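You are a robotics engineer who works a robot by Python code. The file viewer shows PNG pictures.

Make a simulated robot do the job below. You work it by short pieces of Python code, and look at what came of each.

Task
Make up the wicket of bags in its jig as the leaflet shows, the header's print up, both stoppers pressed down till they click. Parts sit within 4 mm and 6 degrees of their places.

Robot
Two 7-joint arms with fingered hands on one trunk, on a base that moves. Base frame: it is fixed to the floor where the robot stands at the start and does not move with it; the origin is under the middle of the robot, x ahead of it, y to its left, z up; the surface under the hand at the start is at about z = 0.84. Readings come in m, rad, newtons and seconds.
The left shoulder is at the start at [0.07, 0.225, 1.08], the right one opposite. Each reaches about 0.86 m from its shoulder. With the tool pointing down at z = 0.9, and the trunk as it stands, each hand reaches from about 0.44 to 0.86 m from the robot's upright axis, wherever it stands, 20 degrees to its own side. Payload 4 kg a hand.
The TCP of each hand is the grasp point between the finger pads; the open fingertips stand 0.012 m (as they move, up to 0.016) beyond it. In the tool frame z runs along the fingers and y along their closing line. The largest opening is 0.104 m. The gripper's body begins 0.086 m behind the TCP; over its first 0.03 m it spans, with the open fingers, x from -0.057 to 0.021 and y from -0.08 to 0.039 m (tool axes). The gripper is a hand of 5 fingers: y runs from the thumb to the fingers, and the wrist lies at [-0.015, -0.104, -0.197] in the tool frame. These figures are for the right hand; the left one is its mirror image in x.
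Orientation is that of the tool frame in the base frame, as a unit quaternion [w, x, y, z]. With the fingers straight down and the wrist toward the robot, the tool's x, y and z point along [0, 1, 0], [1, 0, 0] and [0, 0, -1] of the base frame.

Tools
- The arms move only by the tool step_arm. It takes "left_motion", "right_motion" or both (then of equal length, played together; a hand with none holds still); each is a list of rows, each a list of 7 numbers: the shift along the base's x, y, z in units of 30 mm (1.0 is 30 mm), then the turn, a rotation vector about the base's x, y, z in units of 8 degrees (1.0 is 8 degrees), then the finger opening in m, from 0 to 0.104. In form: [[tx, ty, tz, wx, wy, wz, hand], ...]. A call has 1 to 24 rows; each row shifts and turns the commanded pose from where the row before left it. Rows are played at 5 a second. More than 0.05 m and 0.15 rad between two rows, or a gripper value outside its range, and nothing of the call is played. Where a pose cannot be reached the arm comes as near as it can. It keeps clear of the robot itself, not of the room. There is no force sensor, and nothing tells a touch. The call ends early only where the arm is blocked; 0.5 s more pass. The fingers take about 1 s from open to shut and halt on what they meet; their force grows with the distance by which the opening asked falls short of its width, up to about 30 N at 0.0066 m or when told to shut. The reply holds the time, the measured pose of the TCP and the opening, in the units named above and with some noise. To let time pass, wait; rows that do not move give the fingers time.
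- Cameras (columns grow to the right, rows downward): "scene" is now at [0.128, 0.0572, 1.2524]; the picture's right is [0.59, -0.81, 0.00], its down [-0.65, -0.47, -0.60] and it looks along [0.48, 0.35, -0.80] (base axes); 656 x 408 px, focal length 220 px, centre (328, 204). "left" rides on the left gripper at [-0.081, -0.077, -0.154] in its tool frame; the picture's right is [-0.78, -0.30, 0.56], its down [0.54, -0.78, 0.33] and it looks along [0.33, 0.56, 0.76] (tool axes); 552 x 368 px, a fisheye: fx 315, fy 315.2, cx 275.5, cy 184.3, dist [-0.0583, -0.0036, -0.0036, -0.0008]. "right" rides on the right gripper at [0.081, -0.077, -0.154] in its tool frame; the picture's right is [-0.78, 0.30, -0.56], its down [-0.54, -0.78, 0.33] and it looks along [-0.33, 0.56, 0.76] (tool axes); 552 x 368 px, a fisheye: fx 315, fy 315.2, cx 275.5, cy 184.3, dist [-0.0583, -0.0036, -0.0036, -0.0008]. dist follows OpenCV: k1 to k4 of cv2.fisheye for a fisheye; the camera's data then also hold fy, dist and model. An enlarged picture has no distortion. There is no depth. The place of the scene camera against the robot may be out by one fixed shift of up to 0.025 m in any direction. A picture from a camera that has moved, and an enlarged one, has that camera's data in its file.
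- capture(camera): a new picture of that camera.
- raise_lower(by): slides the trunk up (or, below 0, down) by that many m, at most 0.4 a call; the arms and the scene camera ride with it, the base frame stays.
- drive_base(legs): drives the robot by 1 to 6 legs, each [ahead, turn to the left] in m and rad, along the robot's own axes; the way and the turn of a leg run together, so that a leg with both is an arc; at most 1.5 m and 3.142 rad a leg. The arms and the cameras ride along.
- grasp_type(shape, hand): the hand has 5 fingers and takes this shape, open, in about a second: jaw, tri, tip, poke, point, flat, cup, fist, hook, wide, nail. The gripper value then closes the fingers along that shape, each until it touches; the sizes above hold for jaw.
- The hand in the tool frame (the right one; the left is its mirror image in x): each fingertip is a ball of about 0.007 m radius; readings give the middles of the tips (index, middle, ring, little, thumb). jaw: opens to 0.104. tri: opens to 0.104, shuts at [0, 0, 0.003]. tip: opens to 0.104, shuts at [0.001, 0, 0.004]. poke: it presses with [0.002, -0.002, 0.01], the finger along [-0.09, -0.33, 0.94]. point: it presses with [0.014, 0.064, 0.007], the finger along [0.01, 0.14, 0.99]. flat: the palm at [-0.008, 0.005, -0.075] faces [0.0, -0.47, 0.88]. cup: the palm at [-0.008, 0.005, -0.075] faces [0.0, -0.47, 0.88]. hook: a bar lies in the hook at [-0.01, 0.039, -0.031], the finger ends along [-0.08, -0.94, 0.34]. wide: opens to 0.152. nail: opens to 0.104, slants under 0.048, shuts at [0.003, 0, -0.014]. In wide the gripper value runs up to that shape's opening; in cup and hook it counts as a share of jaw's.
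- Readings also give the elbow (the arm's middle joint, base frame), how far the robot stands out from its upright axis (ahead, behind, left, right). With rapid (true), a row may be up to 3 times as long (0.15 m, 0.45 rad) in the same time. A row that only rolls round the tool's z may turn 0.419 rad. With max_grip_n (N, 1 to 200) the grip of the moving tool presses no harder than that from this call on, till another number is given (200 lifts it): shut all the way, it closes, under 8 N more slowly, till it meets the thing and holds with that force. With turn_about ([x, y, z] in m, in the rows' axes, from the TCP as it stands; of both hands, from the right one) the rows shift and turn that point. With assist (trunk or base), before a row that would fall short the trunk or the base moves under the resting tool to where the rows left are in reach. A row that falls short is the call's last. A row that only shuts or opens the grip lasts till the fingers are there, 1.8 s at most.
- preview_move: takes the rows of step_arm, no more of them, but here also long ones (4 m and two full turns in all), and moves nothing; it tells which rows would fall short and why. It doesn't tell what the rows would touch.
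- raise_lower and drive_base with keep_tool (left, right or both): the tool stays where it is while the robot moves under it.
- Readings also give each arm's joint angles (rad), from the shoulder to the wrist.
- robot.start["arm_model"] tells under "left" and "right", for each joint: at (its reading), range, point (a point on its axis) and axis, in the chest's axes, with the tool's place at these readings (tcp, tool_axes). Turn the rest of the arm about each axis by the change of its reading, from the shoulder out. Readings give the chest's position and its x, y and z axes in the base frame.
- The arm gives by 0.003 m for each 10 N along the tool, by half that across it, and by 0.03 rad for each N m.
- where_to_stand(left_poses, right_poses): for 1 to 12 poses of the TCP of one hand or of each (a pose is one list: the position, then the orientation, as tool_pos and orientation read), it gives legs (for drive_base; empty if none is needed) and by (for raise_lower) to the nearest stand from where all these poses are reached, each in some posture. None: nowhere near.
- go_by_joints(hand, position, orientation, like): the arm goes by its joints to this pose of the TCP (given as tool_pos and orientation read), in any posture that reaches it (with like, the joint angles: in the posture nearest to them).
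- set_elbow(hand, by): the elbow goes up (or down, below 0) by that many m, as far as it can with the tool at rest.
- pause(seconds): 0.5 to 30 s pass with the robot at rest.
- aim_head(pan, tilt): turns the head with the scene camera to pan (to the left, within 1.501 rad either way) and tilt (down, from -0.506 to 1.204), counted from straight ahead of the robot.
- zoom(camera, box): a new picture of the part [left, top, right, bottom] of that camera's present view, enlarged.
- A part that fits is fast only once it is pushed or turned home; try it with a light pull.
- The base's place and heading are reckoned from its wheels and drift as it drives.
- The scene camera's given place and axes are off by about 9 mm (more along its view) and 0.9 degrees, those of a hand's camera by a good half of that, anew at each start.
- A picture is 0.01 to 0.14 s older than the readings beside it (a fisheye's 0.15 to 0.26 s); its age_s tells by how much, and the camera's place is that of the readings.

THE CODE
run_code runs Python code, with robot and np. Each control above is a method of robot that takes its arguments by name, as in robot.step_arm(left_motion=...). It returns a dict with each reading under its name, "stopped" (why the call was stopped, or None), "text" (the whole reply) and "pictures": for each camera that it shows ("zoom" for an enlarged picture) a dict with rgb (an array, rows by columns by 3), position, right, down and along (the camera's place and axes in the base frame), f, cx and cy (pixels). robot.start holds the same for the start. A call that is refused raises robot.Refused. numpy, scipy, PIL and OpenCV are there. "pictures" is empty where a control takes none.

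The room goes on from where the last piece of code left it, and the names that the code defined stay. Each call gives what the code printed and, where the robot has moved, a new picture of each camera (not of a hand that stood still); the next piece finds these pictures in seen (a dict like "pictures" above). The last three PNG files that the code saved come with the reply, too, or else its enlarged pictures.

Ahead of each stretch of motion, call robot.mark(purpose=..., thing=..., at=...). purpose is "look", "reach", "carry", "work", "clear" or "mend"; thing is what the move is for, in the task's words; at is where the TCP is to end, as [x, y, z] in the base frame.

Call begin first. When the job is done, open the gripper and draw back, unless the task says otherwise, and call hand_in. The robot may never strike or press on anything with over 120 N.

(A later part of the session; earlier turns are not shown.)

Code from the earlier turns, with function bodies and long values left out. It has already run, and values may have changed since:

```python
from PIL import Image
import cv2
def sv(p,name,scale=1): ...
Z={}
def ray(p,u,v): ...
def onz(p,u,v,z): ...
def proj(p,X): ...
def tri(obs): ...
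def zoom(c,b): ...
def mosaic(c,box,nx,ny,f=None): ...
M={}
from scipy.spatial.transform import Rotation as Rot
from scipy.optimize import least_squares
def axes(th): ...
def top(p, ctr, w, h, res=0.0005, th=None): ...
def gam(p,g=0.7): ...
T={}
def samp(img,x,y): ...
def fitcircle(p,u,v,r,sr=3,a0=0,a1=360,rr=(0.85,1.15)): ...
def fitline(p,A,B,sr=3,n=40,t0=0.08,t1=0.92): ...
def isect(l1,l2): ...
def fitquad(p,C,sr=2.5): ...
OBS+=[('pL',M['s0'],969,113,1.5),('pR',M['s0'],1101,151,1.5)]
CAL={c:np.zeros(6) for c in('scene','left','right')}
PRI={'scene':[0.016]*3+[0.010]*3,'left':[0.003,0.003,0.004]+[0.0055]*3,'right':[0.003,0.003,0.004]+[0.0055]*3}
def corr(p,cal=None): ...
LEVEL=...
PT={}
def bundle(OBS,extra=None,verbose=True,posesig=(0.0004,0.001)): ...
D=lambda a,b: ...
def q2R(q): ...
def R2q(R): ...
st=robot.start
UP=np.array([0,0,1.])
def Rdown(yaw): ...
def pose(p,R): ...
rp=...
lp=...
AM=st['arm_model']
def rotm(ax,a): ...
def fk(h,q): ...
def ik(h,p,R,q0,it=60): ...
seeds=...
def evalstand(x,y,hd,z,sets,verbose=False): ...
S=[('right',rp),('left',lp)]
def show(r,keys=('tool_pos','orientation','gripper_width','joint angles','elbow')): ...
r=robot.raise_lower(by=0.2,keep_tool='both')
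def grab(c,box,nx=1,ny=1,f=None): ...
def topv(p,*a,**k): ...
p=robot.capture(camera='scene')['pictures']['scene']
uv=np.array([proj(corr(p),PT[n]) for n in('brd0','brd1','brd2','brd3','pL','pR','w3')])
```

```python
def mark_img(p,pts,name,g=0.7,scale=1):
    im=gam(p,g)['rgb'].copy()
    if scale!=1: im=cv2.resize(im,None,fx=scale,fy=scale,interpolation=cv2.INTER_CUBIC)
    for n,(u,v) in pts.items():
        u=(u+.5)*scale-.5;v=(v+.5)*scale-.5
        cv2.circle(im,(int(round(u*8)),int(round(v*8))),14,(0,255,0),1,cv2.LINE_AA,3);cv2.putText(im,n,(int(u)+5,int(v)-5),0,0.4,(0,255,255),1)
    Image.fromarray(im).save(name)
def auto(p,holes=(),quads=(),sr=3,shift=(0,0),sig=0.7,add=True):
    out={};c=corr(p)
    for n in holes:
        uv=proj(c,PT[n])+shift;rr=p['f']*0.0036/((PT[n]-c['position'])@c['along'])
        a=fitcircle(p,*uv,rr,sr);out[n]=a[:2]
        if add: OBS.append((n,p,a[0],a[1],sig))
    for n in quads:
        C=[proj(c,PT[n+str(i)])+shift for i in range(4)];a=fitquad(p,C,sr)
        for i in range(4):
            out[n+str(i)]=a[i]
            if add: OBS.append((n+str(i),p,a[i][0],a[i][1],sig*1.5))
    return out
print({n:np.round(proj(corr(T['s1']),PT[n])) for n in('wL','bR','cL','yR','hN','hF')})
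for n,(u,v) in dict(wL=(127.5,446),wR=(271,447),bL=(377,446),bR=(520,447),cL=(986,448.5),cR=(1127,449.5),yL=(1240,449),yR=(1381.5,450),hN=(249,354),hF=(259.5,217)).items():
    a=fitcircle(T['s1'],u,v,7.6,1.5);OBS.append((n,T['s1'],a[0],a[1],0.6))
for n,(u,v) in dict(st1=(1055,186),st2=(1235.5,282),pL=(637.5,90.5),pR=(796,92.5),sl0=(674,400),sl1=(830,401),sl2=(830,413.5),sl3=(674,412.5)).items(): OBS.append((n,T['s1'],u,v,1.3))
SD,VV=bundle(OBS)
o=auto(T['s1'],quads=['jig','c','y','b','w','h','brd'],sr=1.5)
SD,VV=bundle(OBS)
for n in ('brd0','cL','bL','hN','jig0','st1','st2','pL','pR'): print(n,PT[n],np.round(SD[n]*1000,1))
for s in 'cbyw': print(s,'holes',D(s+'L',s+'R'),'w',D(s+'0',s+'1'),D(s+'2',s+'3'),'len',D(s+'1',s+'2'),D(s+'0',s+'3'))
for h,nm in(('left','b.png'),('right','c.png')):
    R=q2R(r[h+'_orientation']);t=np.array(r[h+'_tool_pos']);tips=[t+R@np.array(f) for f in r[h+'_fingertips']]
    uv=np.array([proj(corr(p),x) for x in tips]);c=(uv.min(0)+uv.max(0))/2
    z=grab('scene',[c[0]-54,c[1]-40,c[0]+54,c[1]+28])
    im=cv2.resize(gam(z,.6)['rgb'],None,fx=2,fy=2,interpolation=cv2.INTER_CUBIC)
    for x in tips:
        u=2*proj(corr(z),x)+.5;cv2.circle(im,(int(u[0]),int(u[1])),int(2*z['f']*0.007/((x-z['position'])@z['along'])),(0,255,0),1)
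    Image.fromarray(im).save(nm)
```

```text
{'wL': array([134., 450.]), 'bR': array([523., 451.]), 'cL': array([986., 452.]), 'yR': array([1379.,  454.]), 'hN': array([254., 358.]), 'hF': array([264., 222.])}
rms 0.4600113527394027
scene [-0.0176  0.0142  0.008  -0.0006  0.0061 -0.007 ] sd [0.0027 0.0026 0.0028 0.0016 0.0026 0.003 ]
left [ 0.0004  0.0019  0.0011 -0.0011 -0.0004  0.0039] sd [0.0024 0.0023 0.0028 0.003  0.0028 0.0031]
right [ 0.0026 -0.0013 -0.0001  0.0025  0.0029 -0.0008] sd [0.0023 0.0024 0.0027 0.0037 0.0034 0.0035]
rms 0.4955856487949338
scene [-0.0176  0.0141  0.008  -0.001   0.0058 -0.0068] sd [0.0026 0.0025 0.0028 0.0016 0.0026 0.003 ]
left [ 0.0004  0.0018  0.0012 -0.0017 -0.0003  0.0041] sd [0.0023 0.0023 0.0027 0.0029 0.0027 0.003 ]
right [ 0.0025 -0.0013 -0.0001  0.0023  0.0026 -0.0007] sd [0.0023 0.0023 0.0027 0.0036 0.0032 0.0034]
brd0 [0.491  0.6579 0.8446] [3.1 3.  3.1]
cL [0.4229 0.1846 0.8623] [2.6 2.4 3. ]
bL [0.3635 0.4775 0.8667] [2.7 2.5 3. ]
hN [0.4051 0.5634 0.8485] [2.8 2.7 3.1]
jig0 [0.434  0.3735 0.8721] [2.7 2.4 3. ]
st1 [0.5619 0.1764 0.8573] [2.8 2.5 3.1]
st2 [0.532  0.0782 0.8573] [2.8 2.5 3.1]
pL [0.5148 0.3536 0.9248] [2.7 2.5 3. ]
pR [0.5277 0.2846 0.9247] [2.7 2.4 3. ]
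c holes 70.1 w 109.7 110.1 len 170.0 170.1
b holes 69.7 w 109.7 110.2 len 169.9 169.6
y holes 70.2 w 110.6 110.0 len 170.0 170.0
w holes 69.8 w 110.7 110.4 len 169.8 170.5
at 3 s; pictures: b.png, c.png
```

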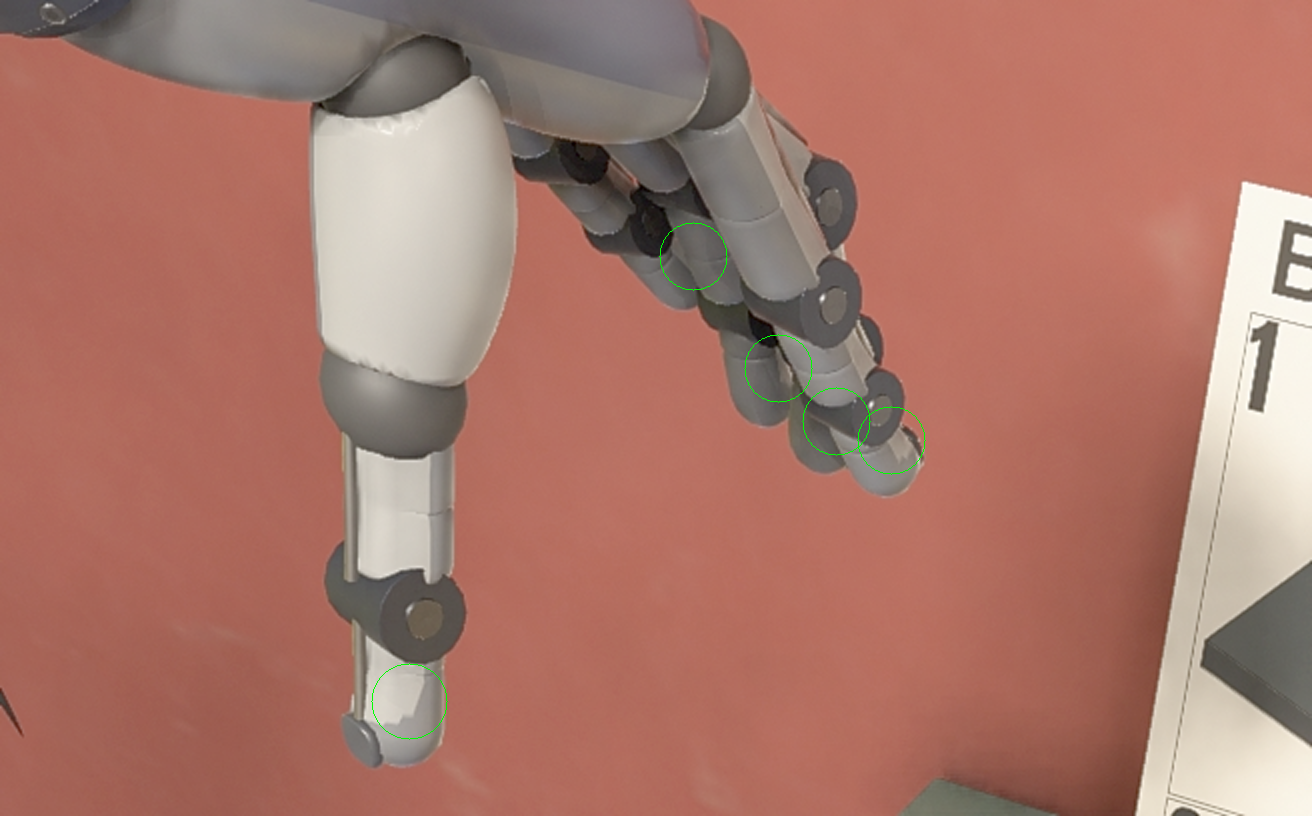

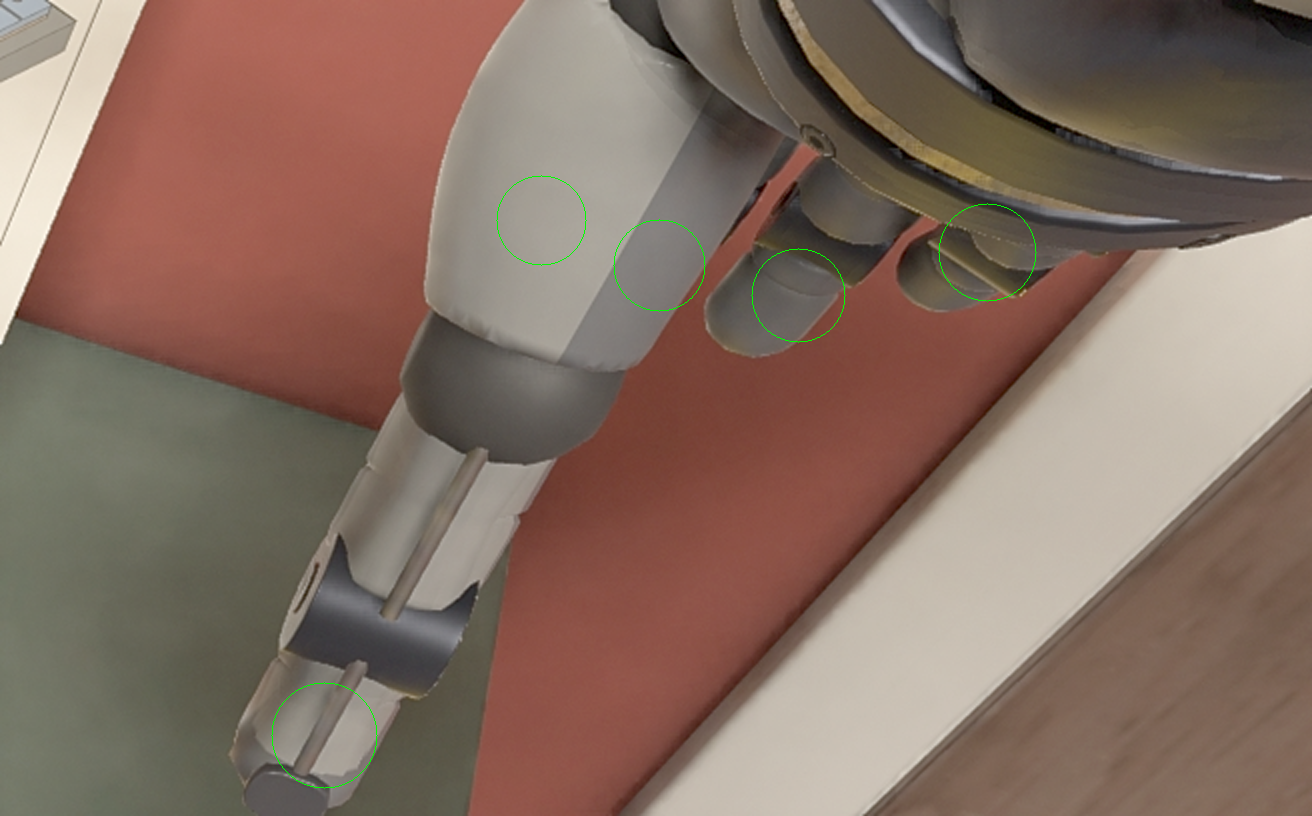

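```python
def state(n=8):
    rs=[robot.preview_move(right_motion=[[0,0,0,0,0,0,0.1]])] if False else []
    rs=[robot.capture(camera='scene') for i in range(n)]
    return rs
rr=robot.capture(camera='scene');print(rr.keys());print(rr['text'])
```

```text
dict_keys(['stopped', 'text', 'taken', 'pictures'])
taken
at 3 s; pictures: none, as the robot has not moved
```

```python
last=r
def tipsW(r,h):
    R=q2R(r[h+'_orientation']);t=np.array(r[h+'_tool_pos']);return [t+R@np.array(f) for f in r[h+'_fingertips']]
def tipview(c,h,r,nm,idx=(0,1,2,3,4),pad=25,f=None,sc=2):
    p=robot.capture(camera=c)['pictures'][c];p['cam']=c;p['R0']=np.array([p['right'],p['down'],p['along']])
    tips=tipsW(r,h);uv=np.array([proj(corr(p),tips[i]) for i in idx])
    W,H=(656,408) if c=='scene' else (552,368)
    b=[*np.maximum(uv.min(0)-pad,0),*np.minimum(uv.max(0)+pad,[W,H])]
    z=grab(c,b)
    im=cv2.resize(gam(z,.6)['rgb'],None,fx=sc,fy=sc,interpolation=cv2.INTER_CUBIC)
    for x in tips:
        u=sc*(proj(corr(z),x)+.5)-.5;cv2.circle(im,(int(u[0]),int(u[1])),int(sc*z['f']*0.007/((x-z['position'])@z['along'])),(0,255,0),1)
    Image.fromarray(im).save(nm);return z
Z['tl']=tipview('left','left',r,'a.png');Z['tr']=tipview('right','right',r,'b.png')
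Z['ts']=tipview('scene','right',r,'c.png',idx=(2,3,4),pad=14)
print(r['left_fingertips'],r['right_fingertips'])
print(robot.preview_move(right_motion=[[0,0,-1,0,0,0,0.1]]))
```

```text
[[-0.0055, 0.0572, 0.003], [0.0112, 0.0584, 0.0049], [0.0275, 0.0597, -0.0001], [0.0432, 0.057, -0.0187], [-0.0003, -0.0595, 0.0021]] [[0.0062, 0.0575, 0.0034], [-0.011, 0.0592, 0.004], [-0.0285, 0.0591, -0.0002], [-0.0434, 0.0565, -0.0193], [0.0, -0.0593, 0.0019]]
{'stopped': None, 'text': 'every row is in reach\nright fingertips at the last pose, as now bent (base frame): [[0.497, 0.046, 1.134], [0.498, 0.029, 1.133], [0.498, 0.012, 1.137], [0.496, -0.003, 1.156], [0.38, 0.04, 1.135]]', 'every row is in reach': '', 'right fingertips at the last pose, as now bent (base frame)': [[0.497, 0.046, 1.134], [0.498, 0.029, 1.133], [0.498, 0.012, 1.137], [0.496, -0.003, 1.156], [0.38, 0.04, 1.135]], 'pictures': {}}
at 3 s; pictures: scene, a.png, b.png, c.png
```

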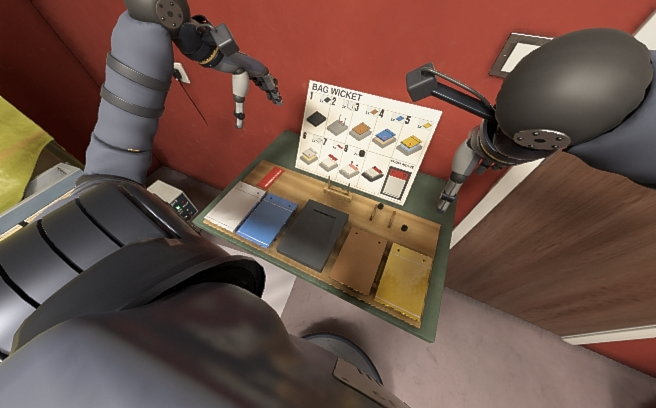

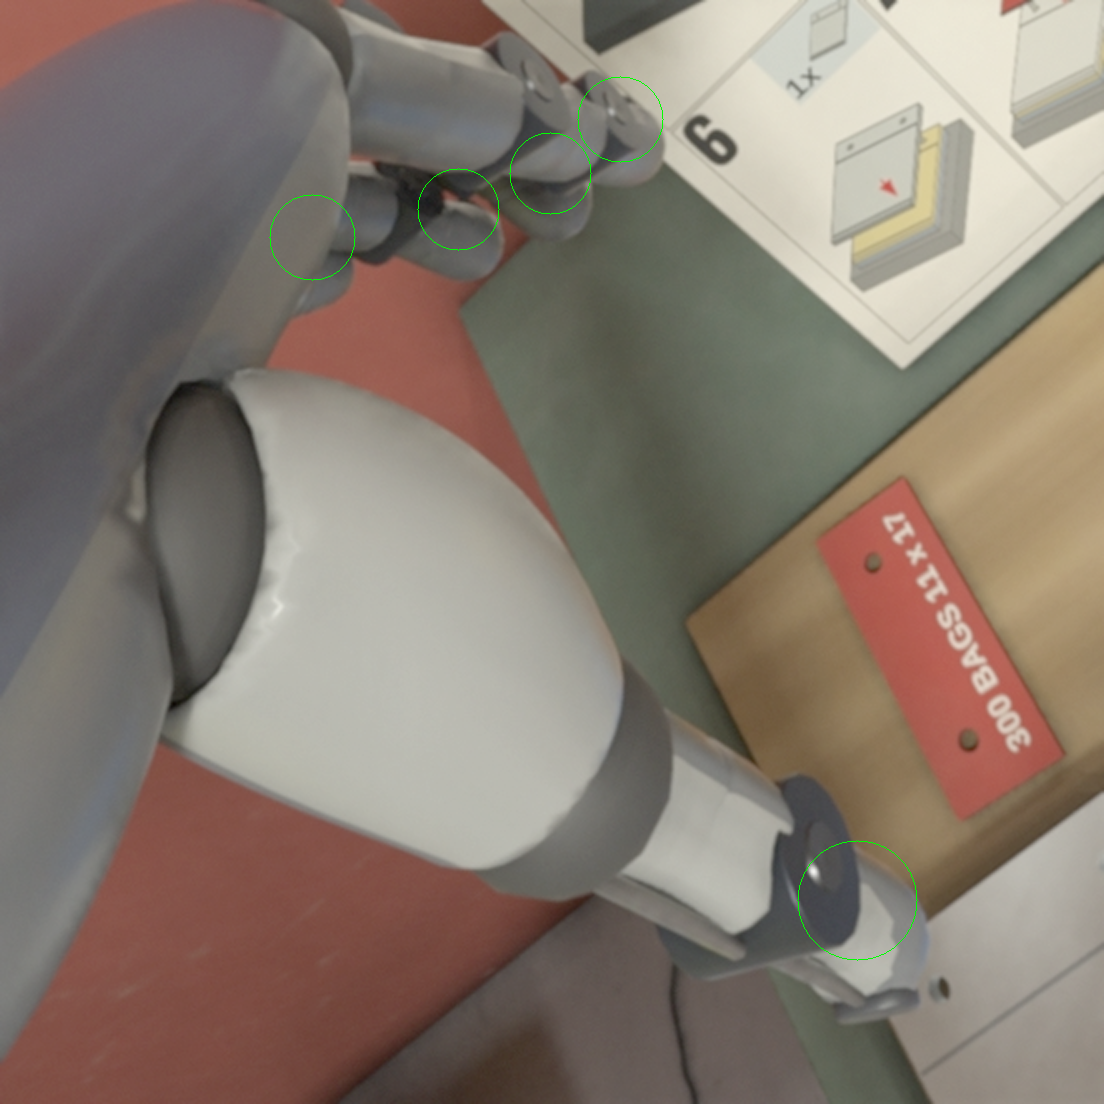

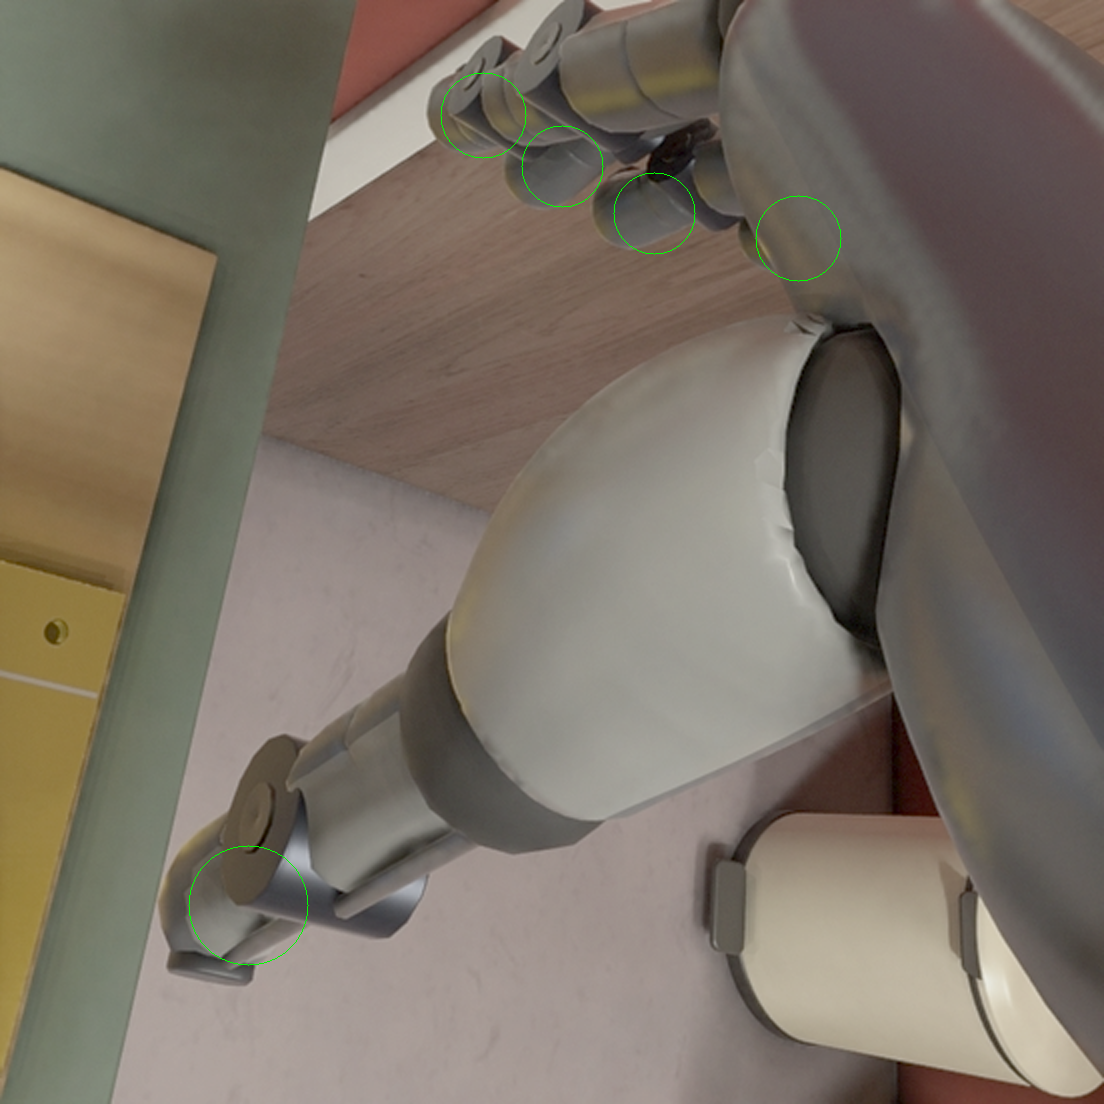

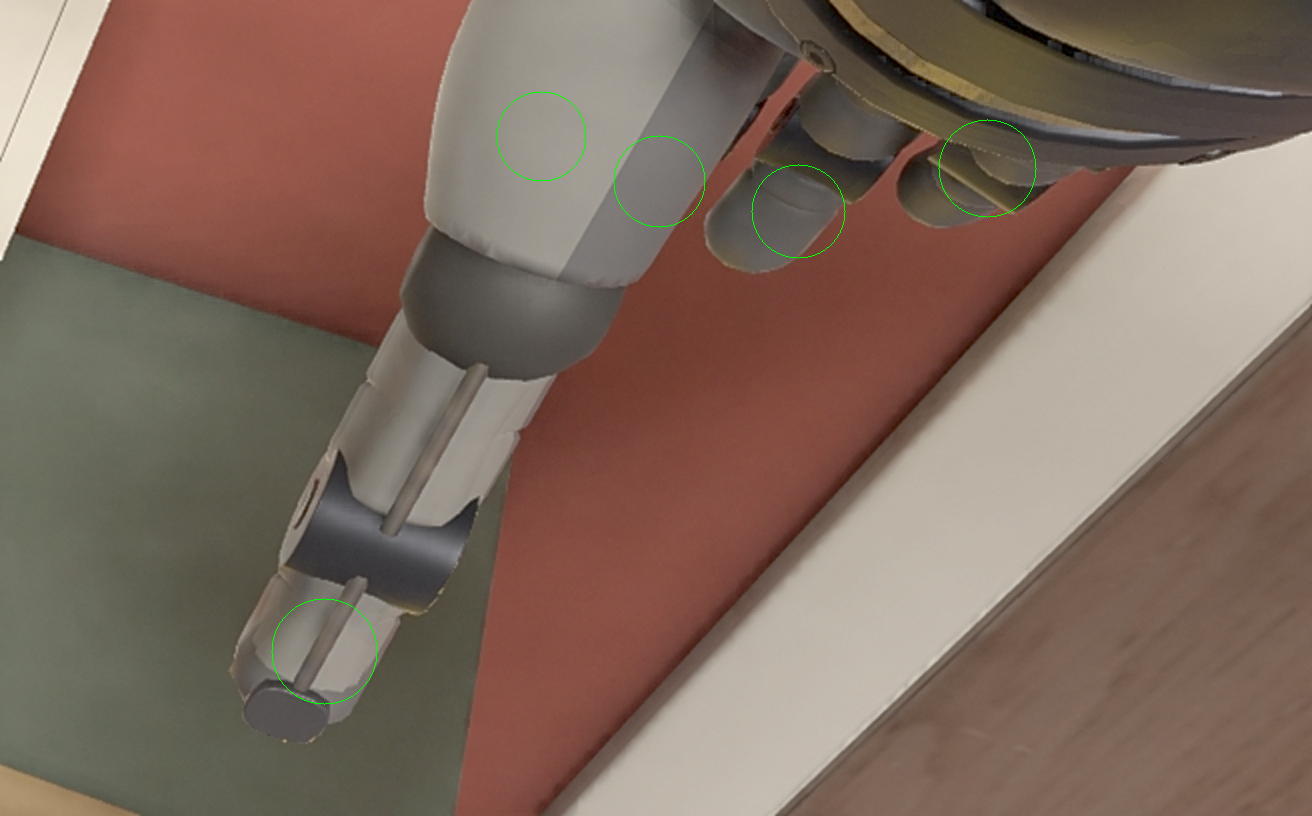

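```python
KNOWN={}
def addtips(tag,h,r,p,uv,sc=2,sig=2.0):
    tips=tipsW(r,h)
    for i,(u,v) in uv.items():
        n=f'{tag}{h[0]}{i}';KNOWN[n]=tips[i];PT[n]=tips[i];OBS.append((n,p,(u+.5)/sc-.5,(v+.5)/sc-.5,sig))
addtips('k0','left',r,Z['tl'],{0:(622,143),1:(551,199),2:(463,239),4:(865,940)})
addtips('k0','right',r,Z['tr'],{0:(471,113),1:(546,169),2:(634,208),4:(225,895)})
addtips('k0','right',r,Z['ts'],{2:(752,227),3:(945,181),4:(290,672)})
uv=np.array([proj(corr(p),x) for x in tipsW(r,'left')]);c=(uv.min(0)+uv.max(0))/2
Z['tsl']=grab('scene',[c[0]-54,c[1]-40,c[0]+54,c[1]+28])
print([np.round(2*proj(corr(Z['tsl']),x)) for x in tipsW(r,'left')])
addtips('k0','left',r,Z['tsl'],{0:(884,462),1:(823,439),2:(763,392),3:(681,276),4:(404,729)})
KS=0.0006
def extra(X,C):
    out=[(X[n]-KNOWN[n])/KS for n in KNOWN if n in X]
    for s in 'cbyw':
        if s+'L' in X: out.append([(np.linalg.norm(X[s+'L']-X[s+'R'])-0.07)/0.0003,(np.linalg.norm(X[s+'1']-X[s+'2'])-0.17)/0.0004])
    return np.concatenate(out)
SD,VV=bundle(OBS,extra)
for n in KNOWN: print(n,np.round(1000*(PT[n]-KNOWN[n]),1))
for n in ('brd0','cL','bL','hN','jig0','st1','st2','pL','pR'): print(n,PT[n],np.round(SD[n]*1000,1))
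print(VV)
```

```text
[array([891., 440.]), array([836., 421.]), array([778., 368.]), array([693., 256.]), array([409., 701.])]
rms 0.5168131984321992
scene [-0.0159  0.0117  0.0046 -0.0015  0.0075 -0.0044] sd [0.0011 0.0007 0.0007 0.0015 0.0018 0.0016]
left [-0.0007 -0.0024 -0.001  -0.0007  0.0016  0.0064] sd [0.0007 0.0007 0.0008 0.0022 0.0022 0.0017]
right [ 0.0052 -0.0013 -0.0024  0.0021  0.0058  0.0014] sd [0.0008 0.0009 0.0009 0.0028 0.0024 0.002 ]
k0l0 [ 0.5 -0.3  0. ]
k0l1 [0.1 0.1 0.2]
k0l2 [-0.2  0.1 -0.2]
k0l4 [-0.6 -0.1 -0.3]
k0r0 [ 0.3 -0.3  0.3]
k0r1 [-0.2 -0.3  0. ]
k0r2 [ 0.   0.6 -0.2]
k0r4 [-0.2  0.  -0.4]
k0r3 [0.1 0.3 0.1]
k0l3 [0.1 0.  0.1]
brd0 [0.4936 0.6555 0.8482] [1.1 1.2 1.1]
cL [0.424  0.1821 0.866 ] [0.8 0.4 0.8]
bL [0.3655 0.4754 0.8705] [0.7 0.7 0.8]
hN [0.4073 0.5611 0.8522] [0.8 0.9 0.9]
jig0 [0.4358 0.3711 0.8759] [0.8 0.6 0.9]
st1 [0.5632 0.1736 0.861 ] [1.  0.6 1.1]
st2 [0.533  0.0754 0.861 ] [1.  0.6 1.1]
pL [0.5164 0.3509 0.9286] [0.9 0.7 1. ]
pR [0.5291 0.2819 0.9286] [0.9 0.6 1. ]
{('scene', np.float64(0.128), np.float64(0.0572), np.float64(1.2524)): array([ 0.    ,  0.0002, -0.    , -0.    , -0.0001, -0.    ]), ('left', np.float64(0.3224), np.float64(0.3807), np.float64(1.3204)): array([-0.0002,  0.0001, -0.0002, -0.0002, -0.0002,  0.0003]), ('right', np.float64(0.3621), np.float64(0.1212), np.float64(1.32)): array([ 0.0004, -0.0002, -0.    ,  0.0002,  0.0007,  0.0001]), ('scene', np.float64(0.1279), np.float64(0.0572), np.float64(1.4506)): array([-0.0001, -0.0002,  0.0001, -0.    ,  0.0001, -0.    ]), ('left', np.float64(0.3221), np.float64(0.3805), np.float64(1.3202)): array([ 0.0002, -0.0001,  0.0002,  0.0002,  0.0003, -0.0001]), ('right', np.float64(0.363), np.float64(0.1208), np.float64(1.3194)): array([-0.0003,  0.0001,  0.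    , -0.0002, -0.0005, -0.0001])}
at 3 s; pictures: 087_zoom.png
```

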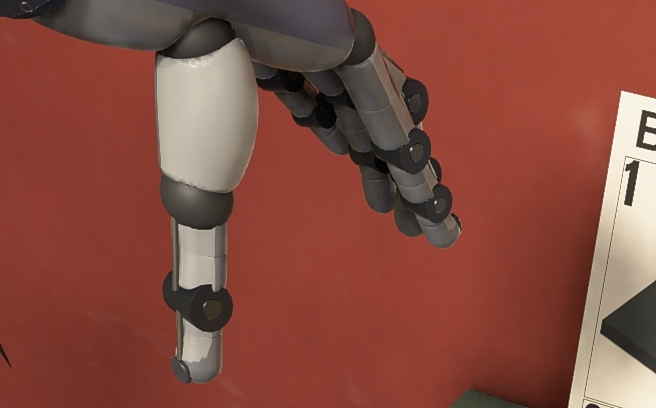

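```python
robot.mark(purpose='reach',thing='wicket',at=[0.378,0.227,1.165])
r=robot.drive_base(legs=[[0,0.45]]);show(r);last=r
print(r['chest axes'])
```

```text
stopped None t 5.3 base [-0.0035, -0.0012, 0.454] chest [0.0006, -0.0005, 1.2787]
  left [0.155, 0.5907, 1.1674] [0.0, 0.529, 0.848, -0.001] 0.1037 [0.026, 1.079, 0.696, 2.119, 1.237, -1.785, 0.208] [-0.1506, 0.5086, 1.1353]
  right [0.3793, 0.2283, 1.1673] [0.0, 0.528, 0.849, 0.0] 0.1036 [1.676, 0.215, -1.382, 2.023, 1.11, -1.841, 1.693] [0.4762, -0.0757, 1.316]
[[0.8977, 0.4407, -0.0005], [-0.4407, 0.8977, 0.0007], [0.0008, -0.0004, 1.0]]
at 5 s; pictures: scene, right, left
```

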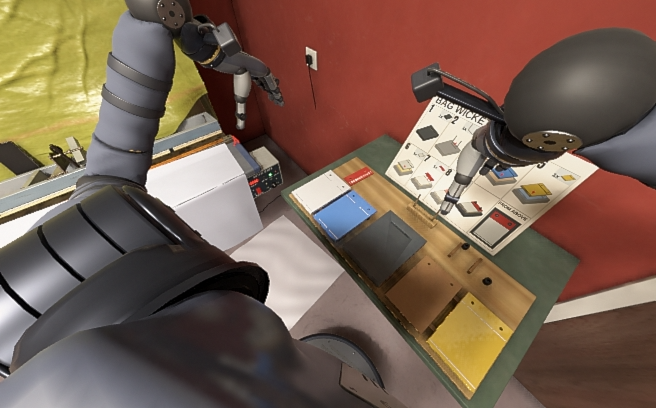

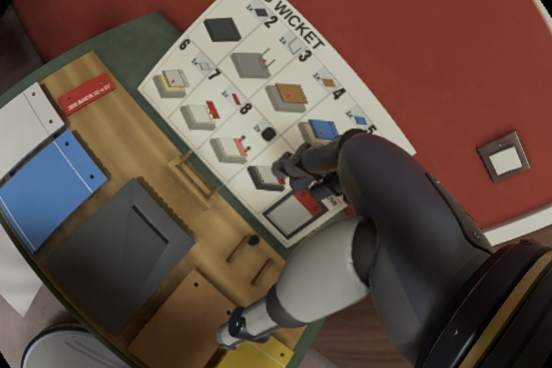

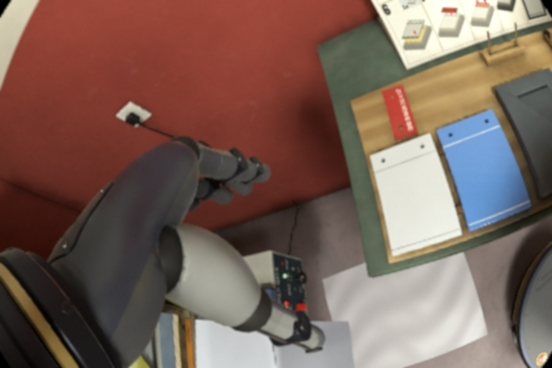

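```python
def cap(c):
    p=dict(robot.capture(camera=c)['pictures'][c]);p['cam']=c;p['R0']=np.array([p['right'],p['down'],p['along']]);return p
def look(c,pts,nx=1,ny=1,pad=6,f=None):
    p=corr(cap(c));W,H=(656,408) if c=='scene' else (552,368)
    uv=np.array([proj(p,PT[x] if isinstance(x,str) else x) for x in pts])
    return grab(c,[*np.maximum(uv.min(0)-pad,0),*np.minimum(uv.max(0)+pad,[W,H])],nx,ny,f)
M['s2']=look('scene',['brd0','brd1','brd2','brd3','pL','pR','w3'],3,3,f=1300)
M['r2']=look('right',['brd0','st2','c2','brd3','pL','pR','w3'],3,3,f=900)
M['l2']=look('left',['brd0','jig1','jig2','brd3','pL','pR','w3'],2,2,f=900)
for k in('s2','r2','l2'):
    T[k]=topv(M[k],[0.42,0.29,0.875],0.76,0.44)
    mark_img(T[k],{n:proj(corr(T[k]),PT[n]) for n in PT if n[0]!='k'},'t_'+k+'.png')
```

```text
at 5 s; pictures: t_s2.png, t_r2.png, t_l2.png
```

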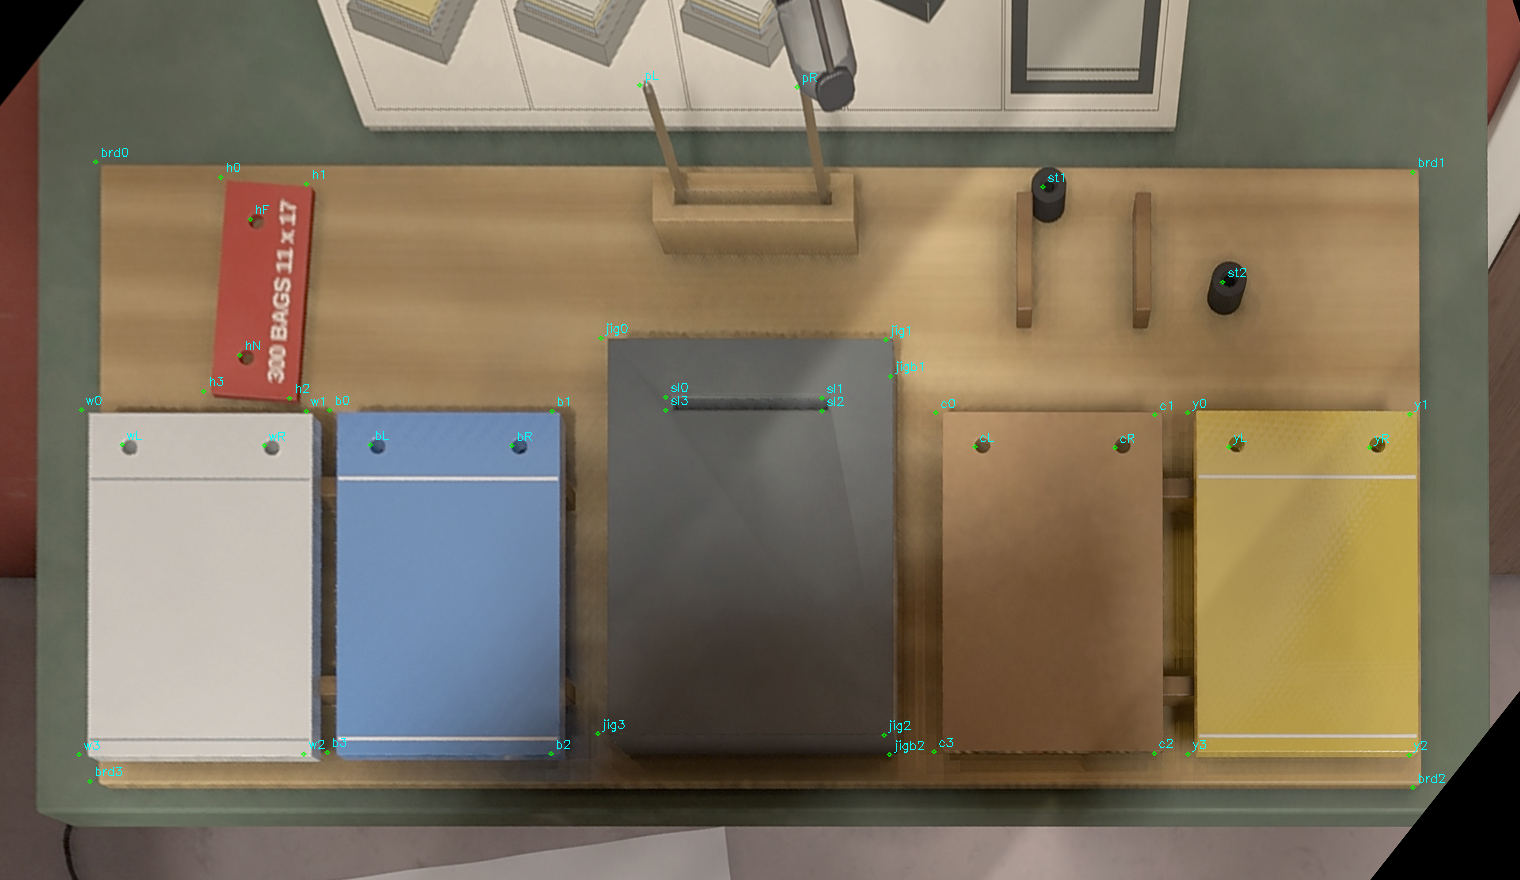

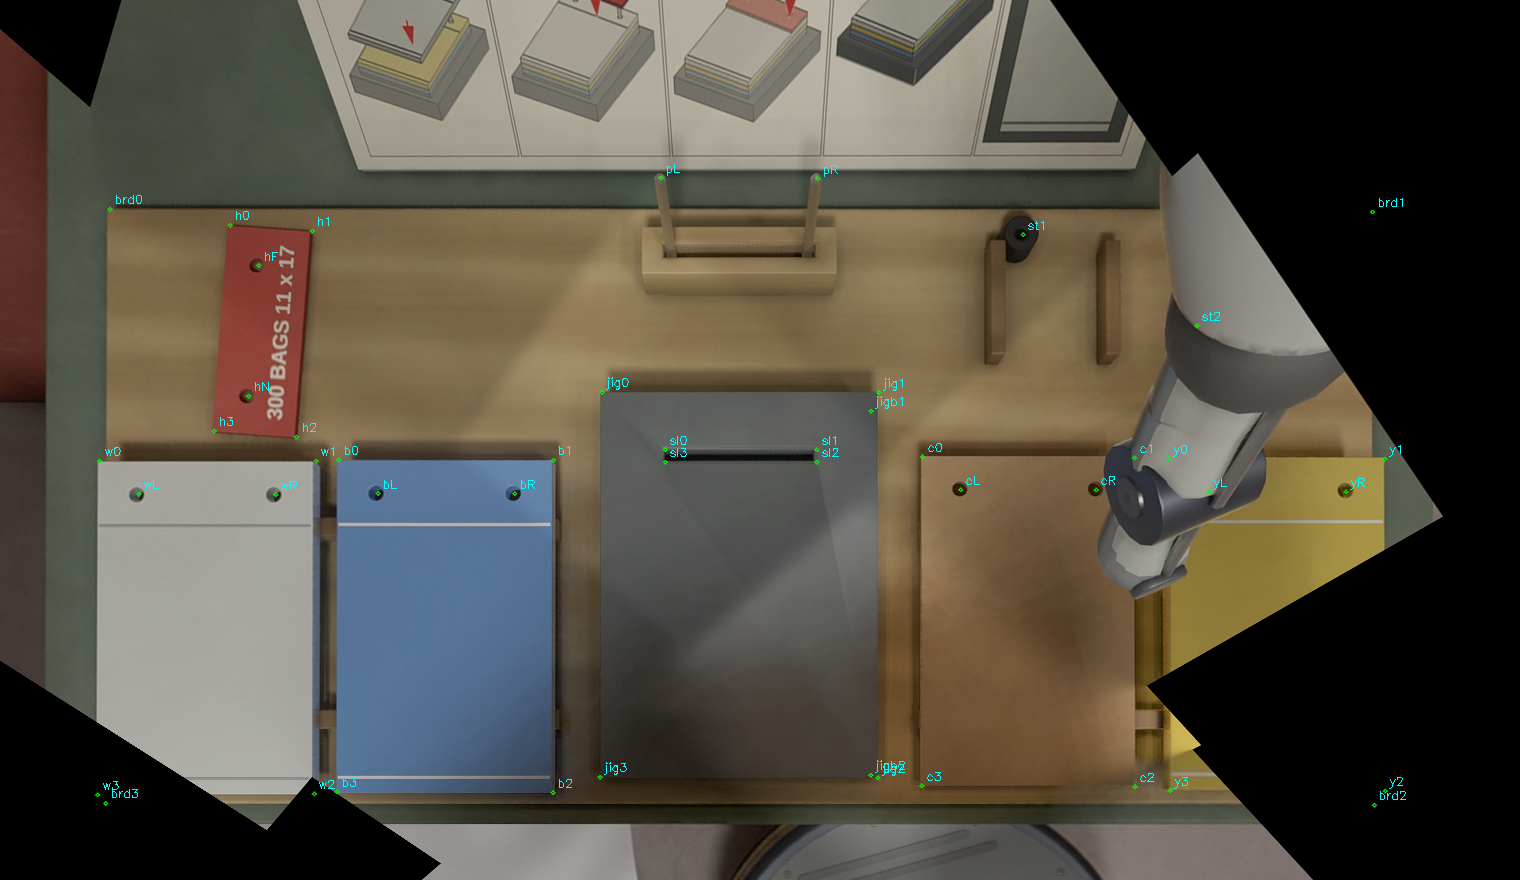

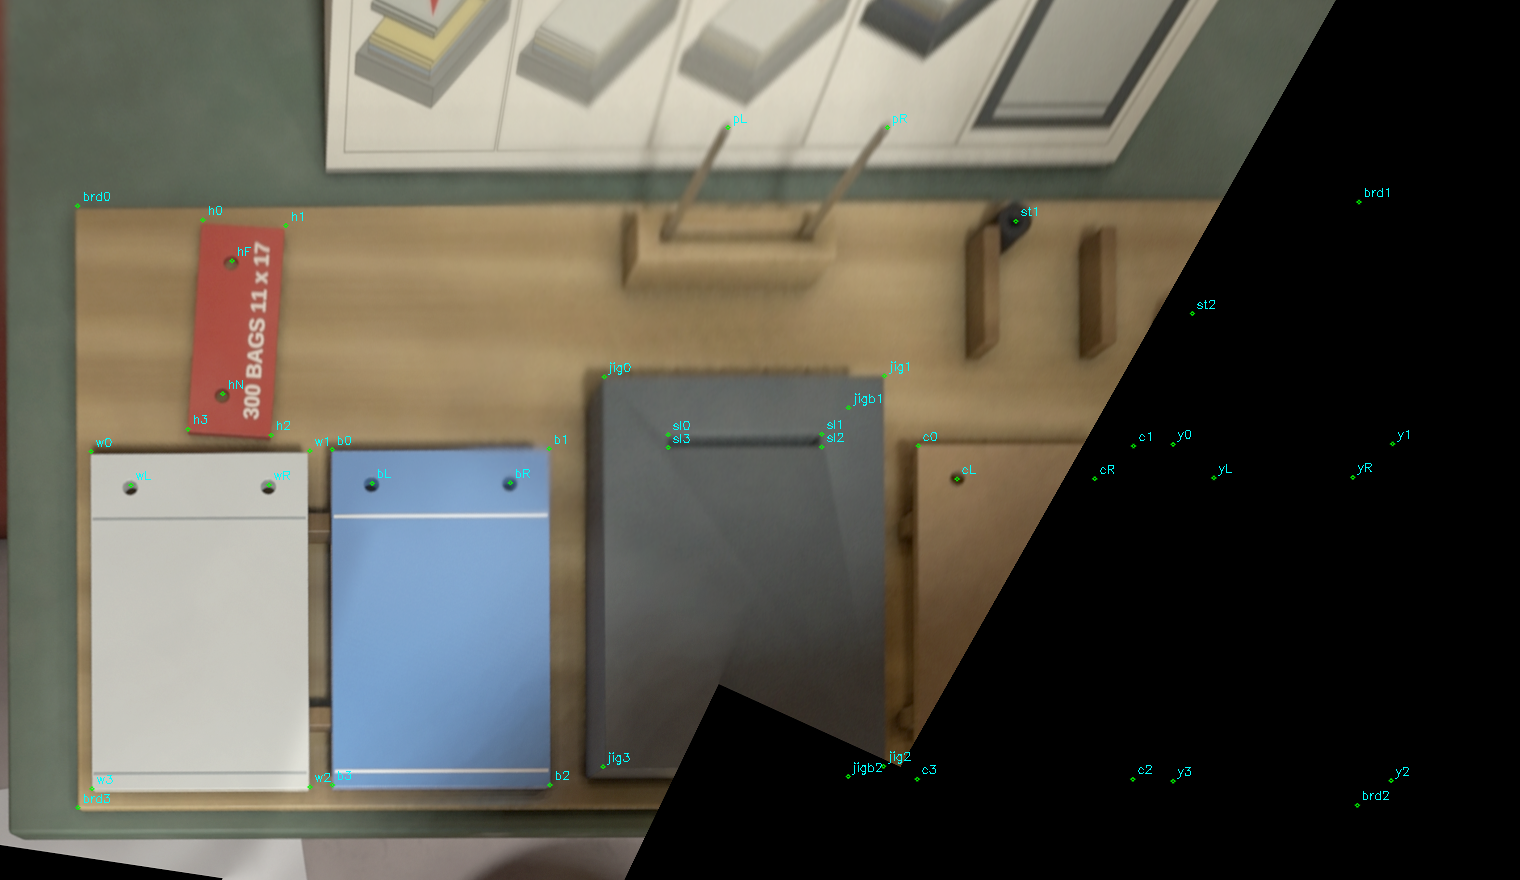

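```python
for o in OBS: o[1]['ep']=0
auto(T['s2'],holes=['wL','wR','bL','bR','cL','cR','yL','yR','hN','hF'],quads=['jig','c','y','b','w','h','brd'],sr=3,shift=(7,0))
auto(T['r2'],holes=['wL','wR','bL','bR','cL','yR','hN','hF'],quads=['jig','b','h'],sr=2,shift=(-1,0))
auto(T['l2'],holes=['wL','wR','bL','bR','cL','hN','hF'],quads=['b','w','h'],sr=2,shift=(0,1),sig=1.0)
OBS+=[('pL',T['s2'],646.5,84,1.3),('st1',T['s2'],1048.5,185,1.3),('st2',T['s2'],1229,279.5,1.3),('pL',T['r2'],659.5,176.5,1.3),('pR',T['r2'],816.5,177.5,1.3),('st1',T['r2'],1021.5,233.5,1.3)]
GG=np.zeros(6)
def bundle(OBS,extra=None,verbose=True,posesig=(0.0004,0.001)):
    names=sorted({o[0] for o in OBS});ix={n:i for i,n in enumerate(names)}
    X0=[]
    for n in names:
        ob=[o for o in OBS if o[0]==n]
        if n in PT: X0.append(PT[n])
        elif len({tuple(np.round(o[1]['position'],2)) for o in ob})>1: X0.append(tri([(corr(o[1]),o[2],o[3]) for o in ob])[0])
        else: X0.append(onz(corr(ob[0][1]),ob[0][2],ob[0][3],0.87))
    cams=list(CAL);keys=[];pid=[]
    for o in OBS:
        k=(o[1]['cam'],)+tuple(float(x) for x in np.round(o[1]['position'],4))
        if k not in keys: keys.append(k)
        pid.append(keys.index(k))
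    pid=np.array(pid);nv=len(keys)
    ci=np.array([cams.index(o[1]['cam']) for o in OBS]);pi=np.array([ix[o[0]] for o in OBS])
    e0=np.array([o[1].get('ep',1)==0 and o[0] not in KNOWN for o in OBS])[:,None]
    s0=np.array([o[1].get('ep',1)==0 and o[1]['cam']=='scene' for o in OBS])[:,None]
    R0=np.array([o[1]['R0'] for o in OBS]);P0=np.array([o[1]['position'] for o in OBS]);RR=np.array([[o[1]['right'],o[1]['down'],o[1]['along']] for o in OBS])
    xy=np.array([[(o[2]-o[1]['cx'])/o[1]['f'],(o[3]-o[1]['cy'])/o[1]['f']] for o in OBS]);w=np.array([o[1]['f']/o[4] for o in OBS])
    n0=24+6*nv
    def res(x,full=False):
        C=x[:18].reshape(3,6);G=x[18:24];V=x[24:n0].reshape(nv,6);X=x[n0:].reshape(-1,3)
        c=C[ci]+V[pid]
        pos=P0+np.einsum('nji,nj->ni',R0,c[:,:3])+s0*G[3:];rv=np.einsum('nji,nj->ni',R0,c[:,3:])
        Y=X[pi];Y=Y+e0*(np.array([G[0],G[1],0])+G[2]*np.cross(UP,Y))
        d=Rot.from_rotvec(-rv).apply(Y-pos);d=np.einsum('nij,nj->ni',RR,d)
        r=(d[:,:2]/d[:,2:]-xy)*w[:,None]
        if full: return r
        nr=np.linalg.norm(r,axis=1,keepdims=True)+1e-9;r=r*np.sqrt(8*(np.sqrt(1+nr**2/4)-1))/nr
        out=[r.ravel(),(C/np.array([PRI[c] for c in cams])).ravel(),(V/np.array([posesig[0]]*3+[posesig[1]]*3)).ravel(),G/[.003,.003,.005,.008,.008,.001]]
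        for g in LEVEL:
            z=np.array([X[ix[n],2] for n in g if n in ix])
            if len(z)>1: out.append((z-z.mean())/0.0002)
        out.append((X-np.array(X0)).ravel()/0.3)
        if extra: out.append(np.atleast_1d(extra({n:X[ix[n]] for n in names},dict(zip(cams,C)))))
        return np.concatenate(out)
    x0=np.concatenate([np.array([CAL[c] for c in cams]).ravel(),GG,np.zeros(6*nv),np.array(X0).ravel()])
    s=least_squares(res,x0,x_scale=0.001,max_nfev=15)
    for i,c in enumerate(cams): CAL[c]=s.x[6*i:6*i+6]
    GG[:]=s.x[18:24];X=s.x[n0:].reshape(-1,3)
    for n in names: PT[n]=X[ix[n]]
    cov=np.linalg.inv(s.jac.T@s.jac);sd=np.sqrt(np.diag(cov));r=res(s.x,True)
    if verbose:
        print('rms',np.sqrt((r**2).mean()),'G',GG)
        for i,c in enumerate(cams): print(c,CAL[c],'sd',sd[6*i:6*i+6])
        for o,e in zip(OBS,r):
            if np.linalg.norm(e)>3.5: print('  bad',o[0],o[1]['cam'],np.round(e*o[4],1))
    return {n:sd[n0+3*ix[n]:][:3] for n in names},dict(zip(keys,s.x[24:n0].reshape(nv,6)))
SD,VV=bundle(OBS,extra)
e=PT['brd0']-PT['brd1']+PT['brd3']-PT['brd2'];TH=np.arctan2(-e[0],e[1]);A_,L_=axes(TH);print(np.degrees(TH))
def B(p): return np.array([p@A_,p@L_,p[2]])
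def W(a,l,z): return a*A_+l*L_+z*UP
for n in PT:
    if n[0]!='k': print(n,B(PT[n]),np.round(SD[n]*1000,1))
```

```text
rms 0.6351624936081699 G [-0.0001  0.0007 -0.0026 -0.0009 -0.0036  0.0002]
scene [-0.0184  0.0098  0.0063 -0.0007  0.0076 -0.0038] sd [0.0013 0.001  0.0008 0.0012 0.0016 0.0015]
left [-0.0004 -0.0026 -0.0014 -0.0008  0.0007  0.0069] sd [0.0007 0.0006 0.0007 0.0018 0.0018 0.0015]
right [ 0.0051 -0.0019 -0.0025  0.0004  0.0054  0.0001] sd [0.0007 0.0007 0.0007 0.002  0.0018 0.0015]
  bad y2 scene [ 0.2 -4.2]
  bad y3 scene [ 1.8 -4.1]
10.6971678946581
b0 [0.4634 0.4199 0.8708] [0.8 0.8 0.8]
b1 [0.4634 0.3099 0.8708] [0.8 0.7 0.8]
b2 [0.2935 0.3096 0.8709] [0.8 0.7 0.8]
b3 [0.2937 0.4199 0.8708] [0.7 0.7 0.8]
bL [0.4463 0.3997 0.8709] [0.8 0.7 0.7]
bR [0.4463 0.3298 0.8709] [0.8 0.7 0.8]
brd0 [0.605  0.5533 0.8489] [1.1 1.2 1. ]
brd1 [ 0.605  -0.125   0.8488] [1.3 1.  1. ]
brd2 [ 0.2861 -0.1251  0.8489] [1.2 0.9 1. ]
brd3 [0.2861 0.5532 0.8489] [0.8 1.1 1. ]
c0 [0.4669 0.1205 0.8665] [0.9 0.8 0.8]
c1 [0.4667 0.0108 0.8664] [1.  0.8 0.8]
c2 [0.2968 0.0108 0.8665] [1.  0.8 0.8]
c3 [0.2968 0.1208 0.8665] [0.9 0.7 0.8]
cL [0.45   0.1007 0.8665] [0.9 0.7 0.8]
cR [0.4499 0.0307 0.8665] [1.  0.7 0.8]
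h0 [0.5941 0.4864 0.8527] [1.  1.  0.9]
h1 [0.5911 0.4425 0.8527] [1.  0.9 0.9]
h2 [0.4812 0.4504 0.8528] [0.8 0.8 0.9]
h3 [0.4844 0.4944 0.8528] [0.9 0.9 0.9]
hF [0.5726 0.4711 0.8529] [0.9 0.9 0.9]
hN [0.5029 0.4761 0.8528] [0.9 0.8 0.8]
jig0 [0.496  0.2843 0.8765] [0.9 0.7 0.8]
jig1 [0.4962 0.1446 0.8765] [0.9 0.7 0.8]
jig2 [0.3017 0.1447 0.8764] [0.9 0.7 0.8]
jig3 [0.3017 0.2846 0.8764] [0.8 0.7 0.8]
jigb1 [0.497  0.1446 0.8489] [1.1 0.9 1. ]
jigb2 [0.3017 0.1445 0.8489] [1.1 1.  1. ]
pL [0.5715 0.2494 0.9293] [0.9 0.8 0.9]
pR [0.5712 0.1794 0.9293] [1.  0.8 0.9]
sl0 [0.4672 0.2524 0.8764] [0.9 0.8 0.8]
sl1 [0.4672 0.1758 0.8765] [0.9 0.8 0.8]
sl2 [0.4609 0.1758 0.8764] [0.9 0.8 0.8]
sl3 [0.4608 0.2523 0.8764] [0.9 0.8 0.8]
st1 [0.585  0.0669 0.8616] [1.1 0.8 1. ]
st2 [ 0.5374 -0.0241  0.8616] [1.2 0.9 1. ]
w0 [0.4627 0.5419 0.871 ] [0.9 0.9 0.8]
w1 [0.4626 0.4314 0.871 ] [0.8 0.8 0.8]
w2 [0.2926 0.4315 0.8711] [0.8 0.8 0.8]
w3 [0.2922 0.5418 0.871 ] [0.8 0.8 0.8]
wL [0.4456 0.5218 0.8709] [0.8 0.8 0.7]
wR [0.4456 0.4519 0.8709] [0.8 0.8 0.8]
y0 [ 0.465  -0.0048  0.8708] [1.1 0.8 0.8]
y1 [ 0.4648 -0.1158  0.8709] [1.2 0.9 0.8]
y2 [ 0.2946 -0.1153  0.8708] [1.2 0.8 0.8]
y3 [ 0.2946 -0.0051  0.8708] [1.1 0.8 0.8]
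yL [ 0.4479 -0.0254  0.8709] [1.  0.8 0.8]
yR [ 0.448  -0.0955  0.8709] [1.1 0.8 0.7]
at 5 s; pictures: none, as the robot has not moved
```

```python
def ctri(obs):
    X,e=tri([(corr(p),u,v) for p,u,v in obs]);return B(X),[float(x) for x in e]
for a,b in zip([(643,227),(837,227),(837,273),(643,273)],[(654,172),(854,172),(857,220),(653,219)]):
    print('holder',*ctri([(T['r2'],*a),(T['s2'],*b)]))
ps=dict(st['pictures']['scene']);ps['cam']='scene';ps['R0']=M['s0']['R0']
print('leaflet TR',*ctri([(ps,483,21),(cap('right'),415,153)]))
print('leaflet BL',*ctri([(T['r2'],358,170),(T['l2'],326,171)]))
print('rail1',*ctri([(T['r2'],990,240),(T['s2'],1016,192)]),*ctri([(T['r2'],1006,240),(T['s2'],1032,192)]),*ctri([(T['r2'],990,353),(T['s2'],1017,308)]))
print('rail2',*ctri([(T['r2'],1105,240),(T['s2'],1135,192)]),*ctri([(T['r2'],1121,240),(T['s2'],1151,192)]))
z1=look('right',['pL','pR',W(.56,.26,.85),W(.56,.17,.85)],pad=4);sv(gam(z1),'a.png',2)
z2=look('right',['sl0','sl1','sl2','sl3'],pad=10);sv(gam(z2,.45),'b.png',2)
z3=look('scene',['pL','pR',W(.56,.26,.85),'sl2','sl3'],pad=4);sv(gam(z3,.6),'c.png',2)
print(z1['f'],np.linalg.norm(z1['position']-PT['pL']))
```

```text
holder [0.5833 0.2633 0.8705] [0.2, 0.2]
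holder [0.583  0.164  0.8713] [0.2, 0.2]
holder [0.5617 0.1633 0.8677] [0.7, 0.7]
holder [0.559  0.2633 0.8718] [0.1, 0.1]
leaflet TR [0.7717 0.005  1.1072] [0.9, 0.9]
leaflet BL [0.6283 0.4203 0.8444] [0.6, 0.6]
rail1 [0.5815 0.0833 0.8619] [0.0, 0.0] [0.5811 0.0752 0.8626] [0.1, 0.1] [0.5228 0.083  0.8615] [0.3, 0.3]
rail2 [0.5814 0.0233 0.8623] [0.1, 0.1] [0.581  0.0152 0.8629] [0.0, 0.0]
2059.2 0.4677528321597936
at 5 s; pictures: a.png, b.png, c.png
```

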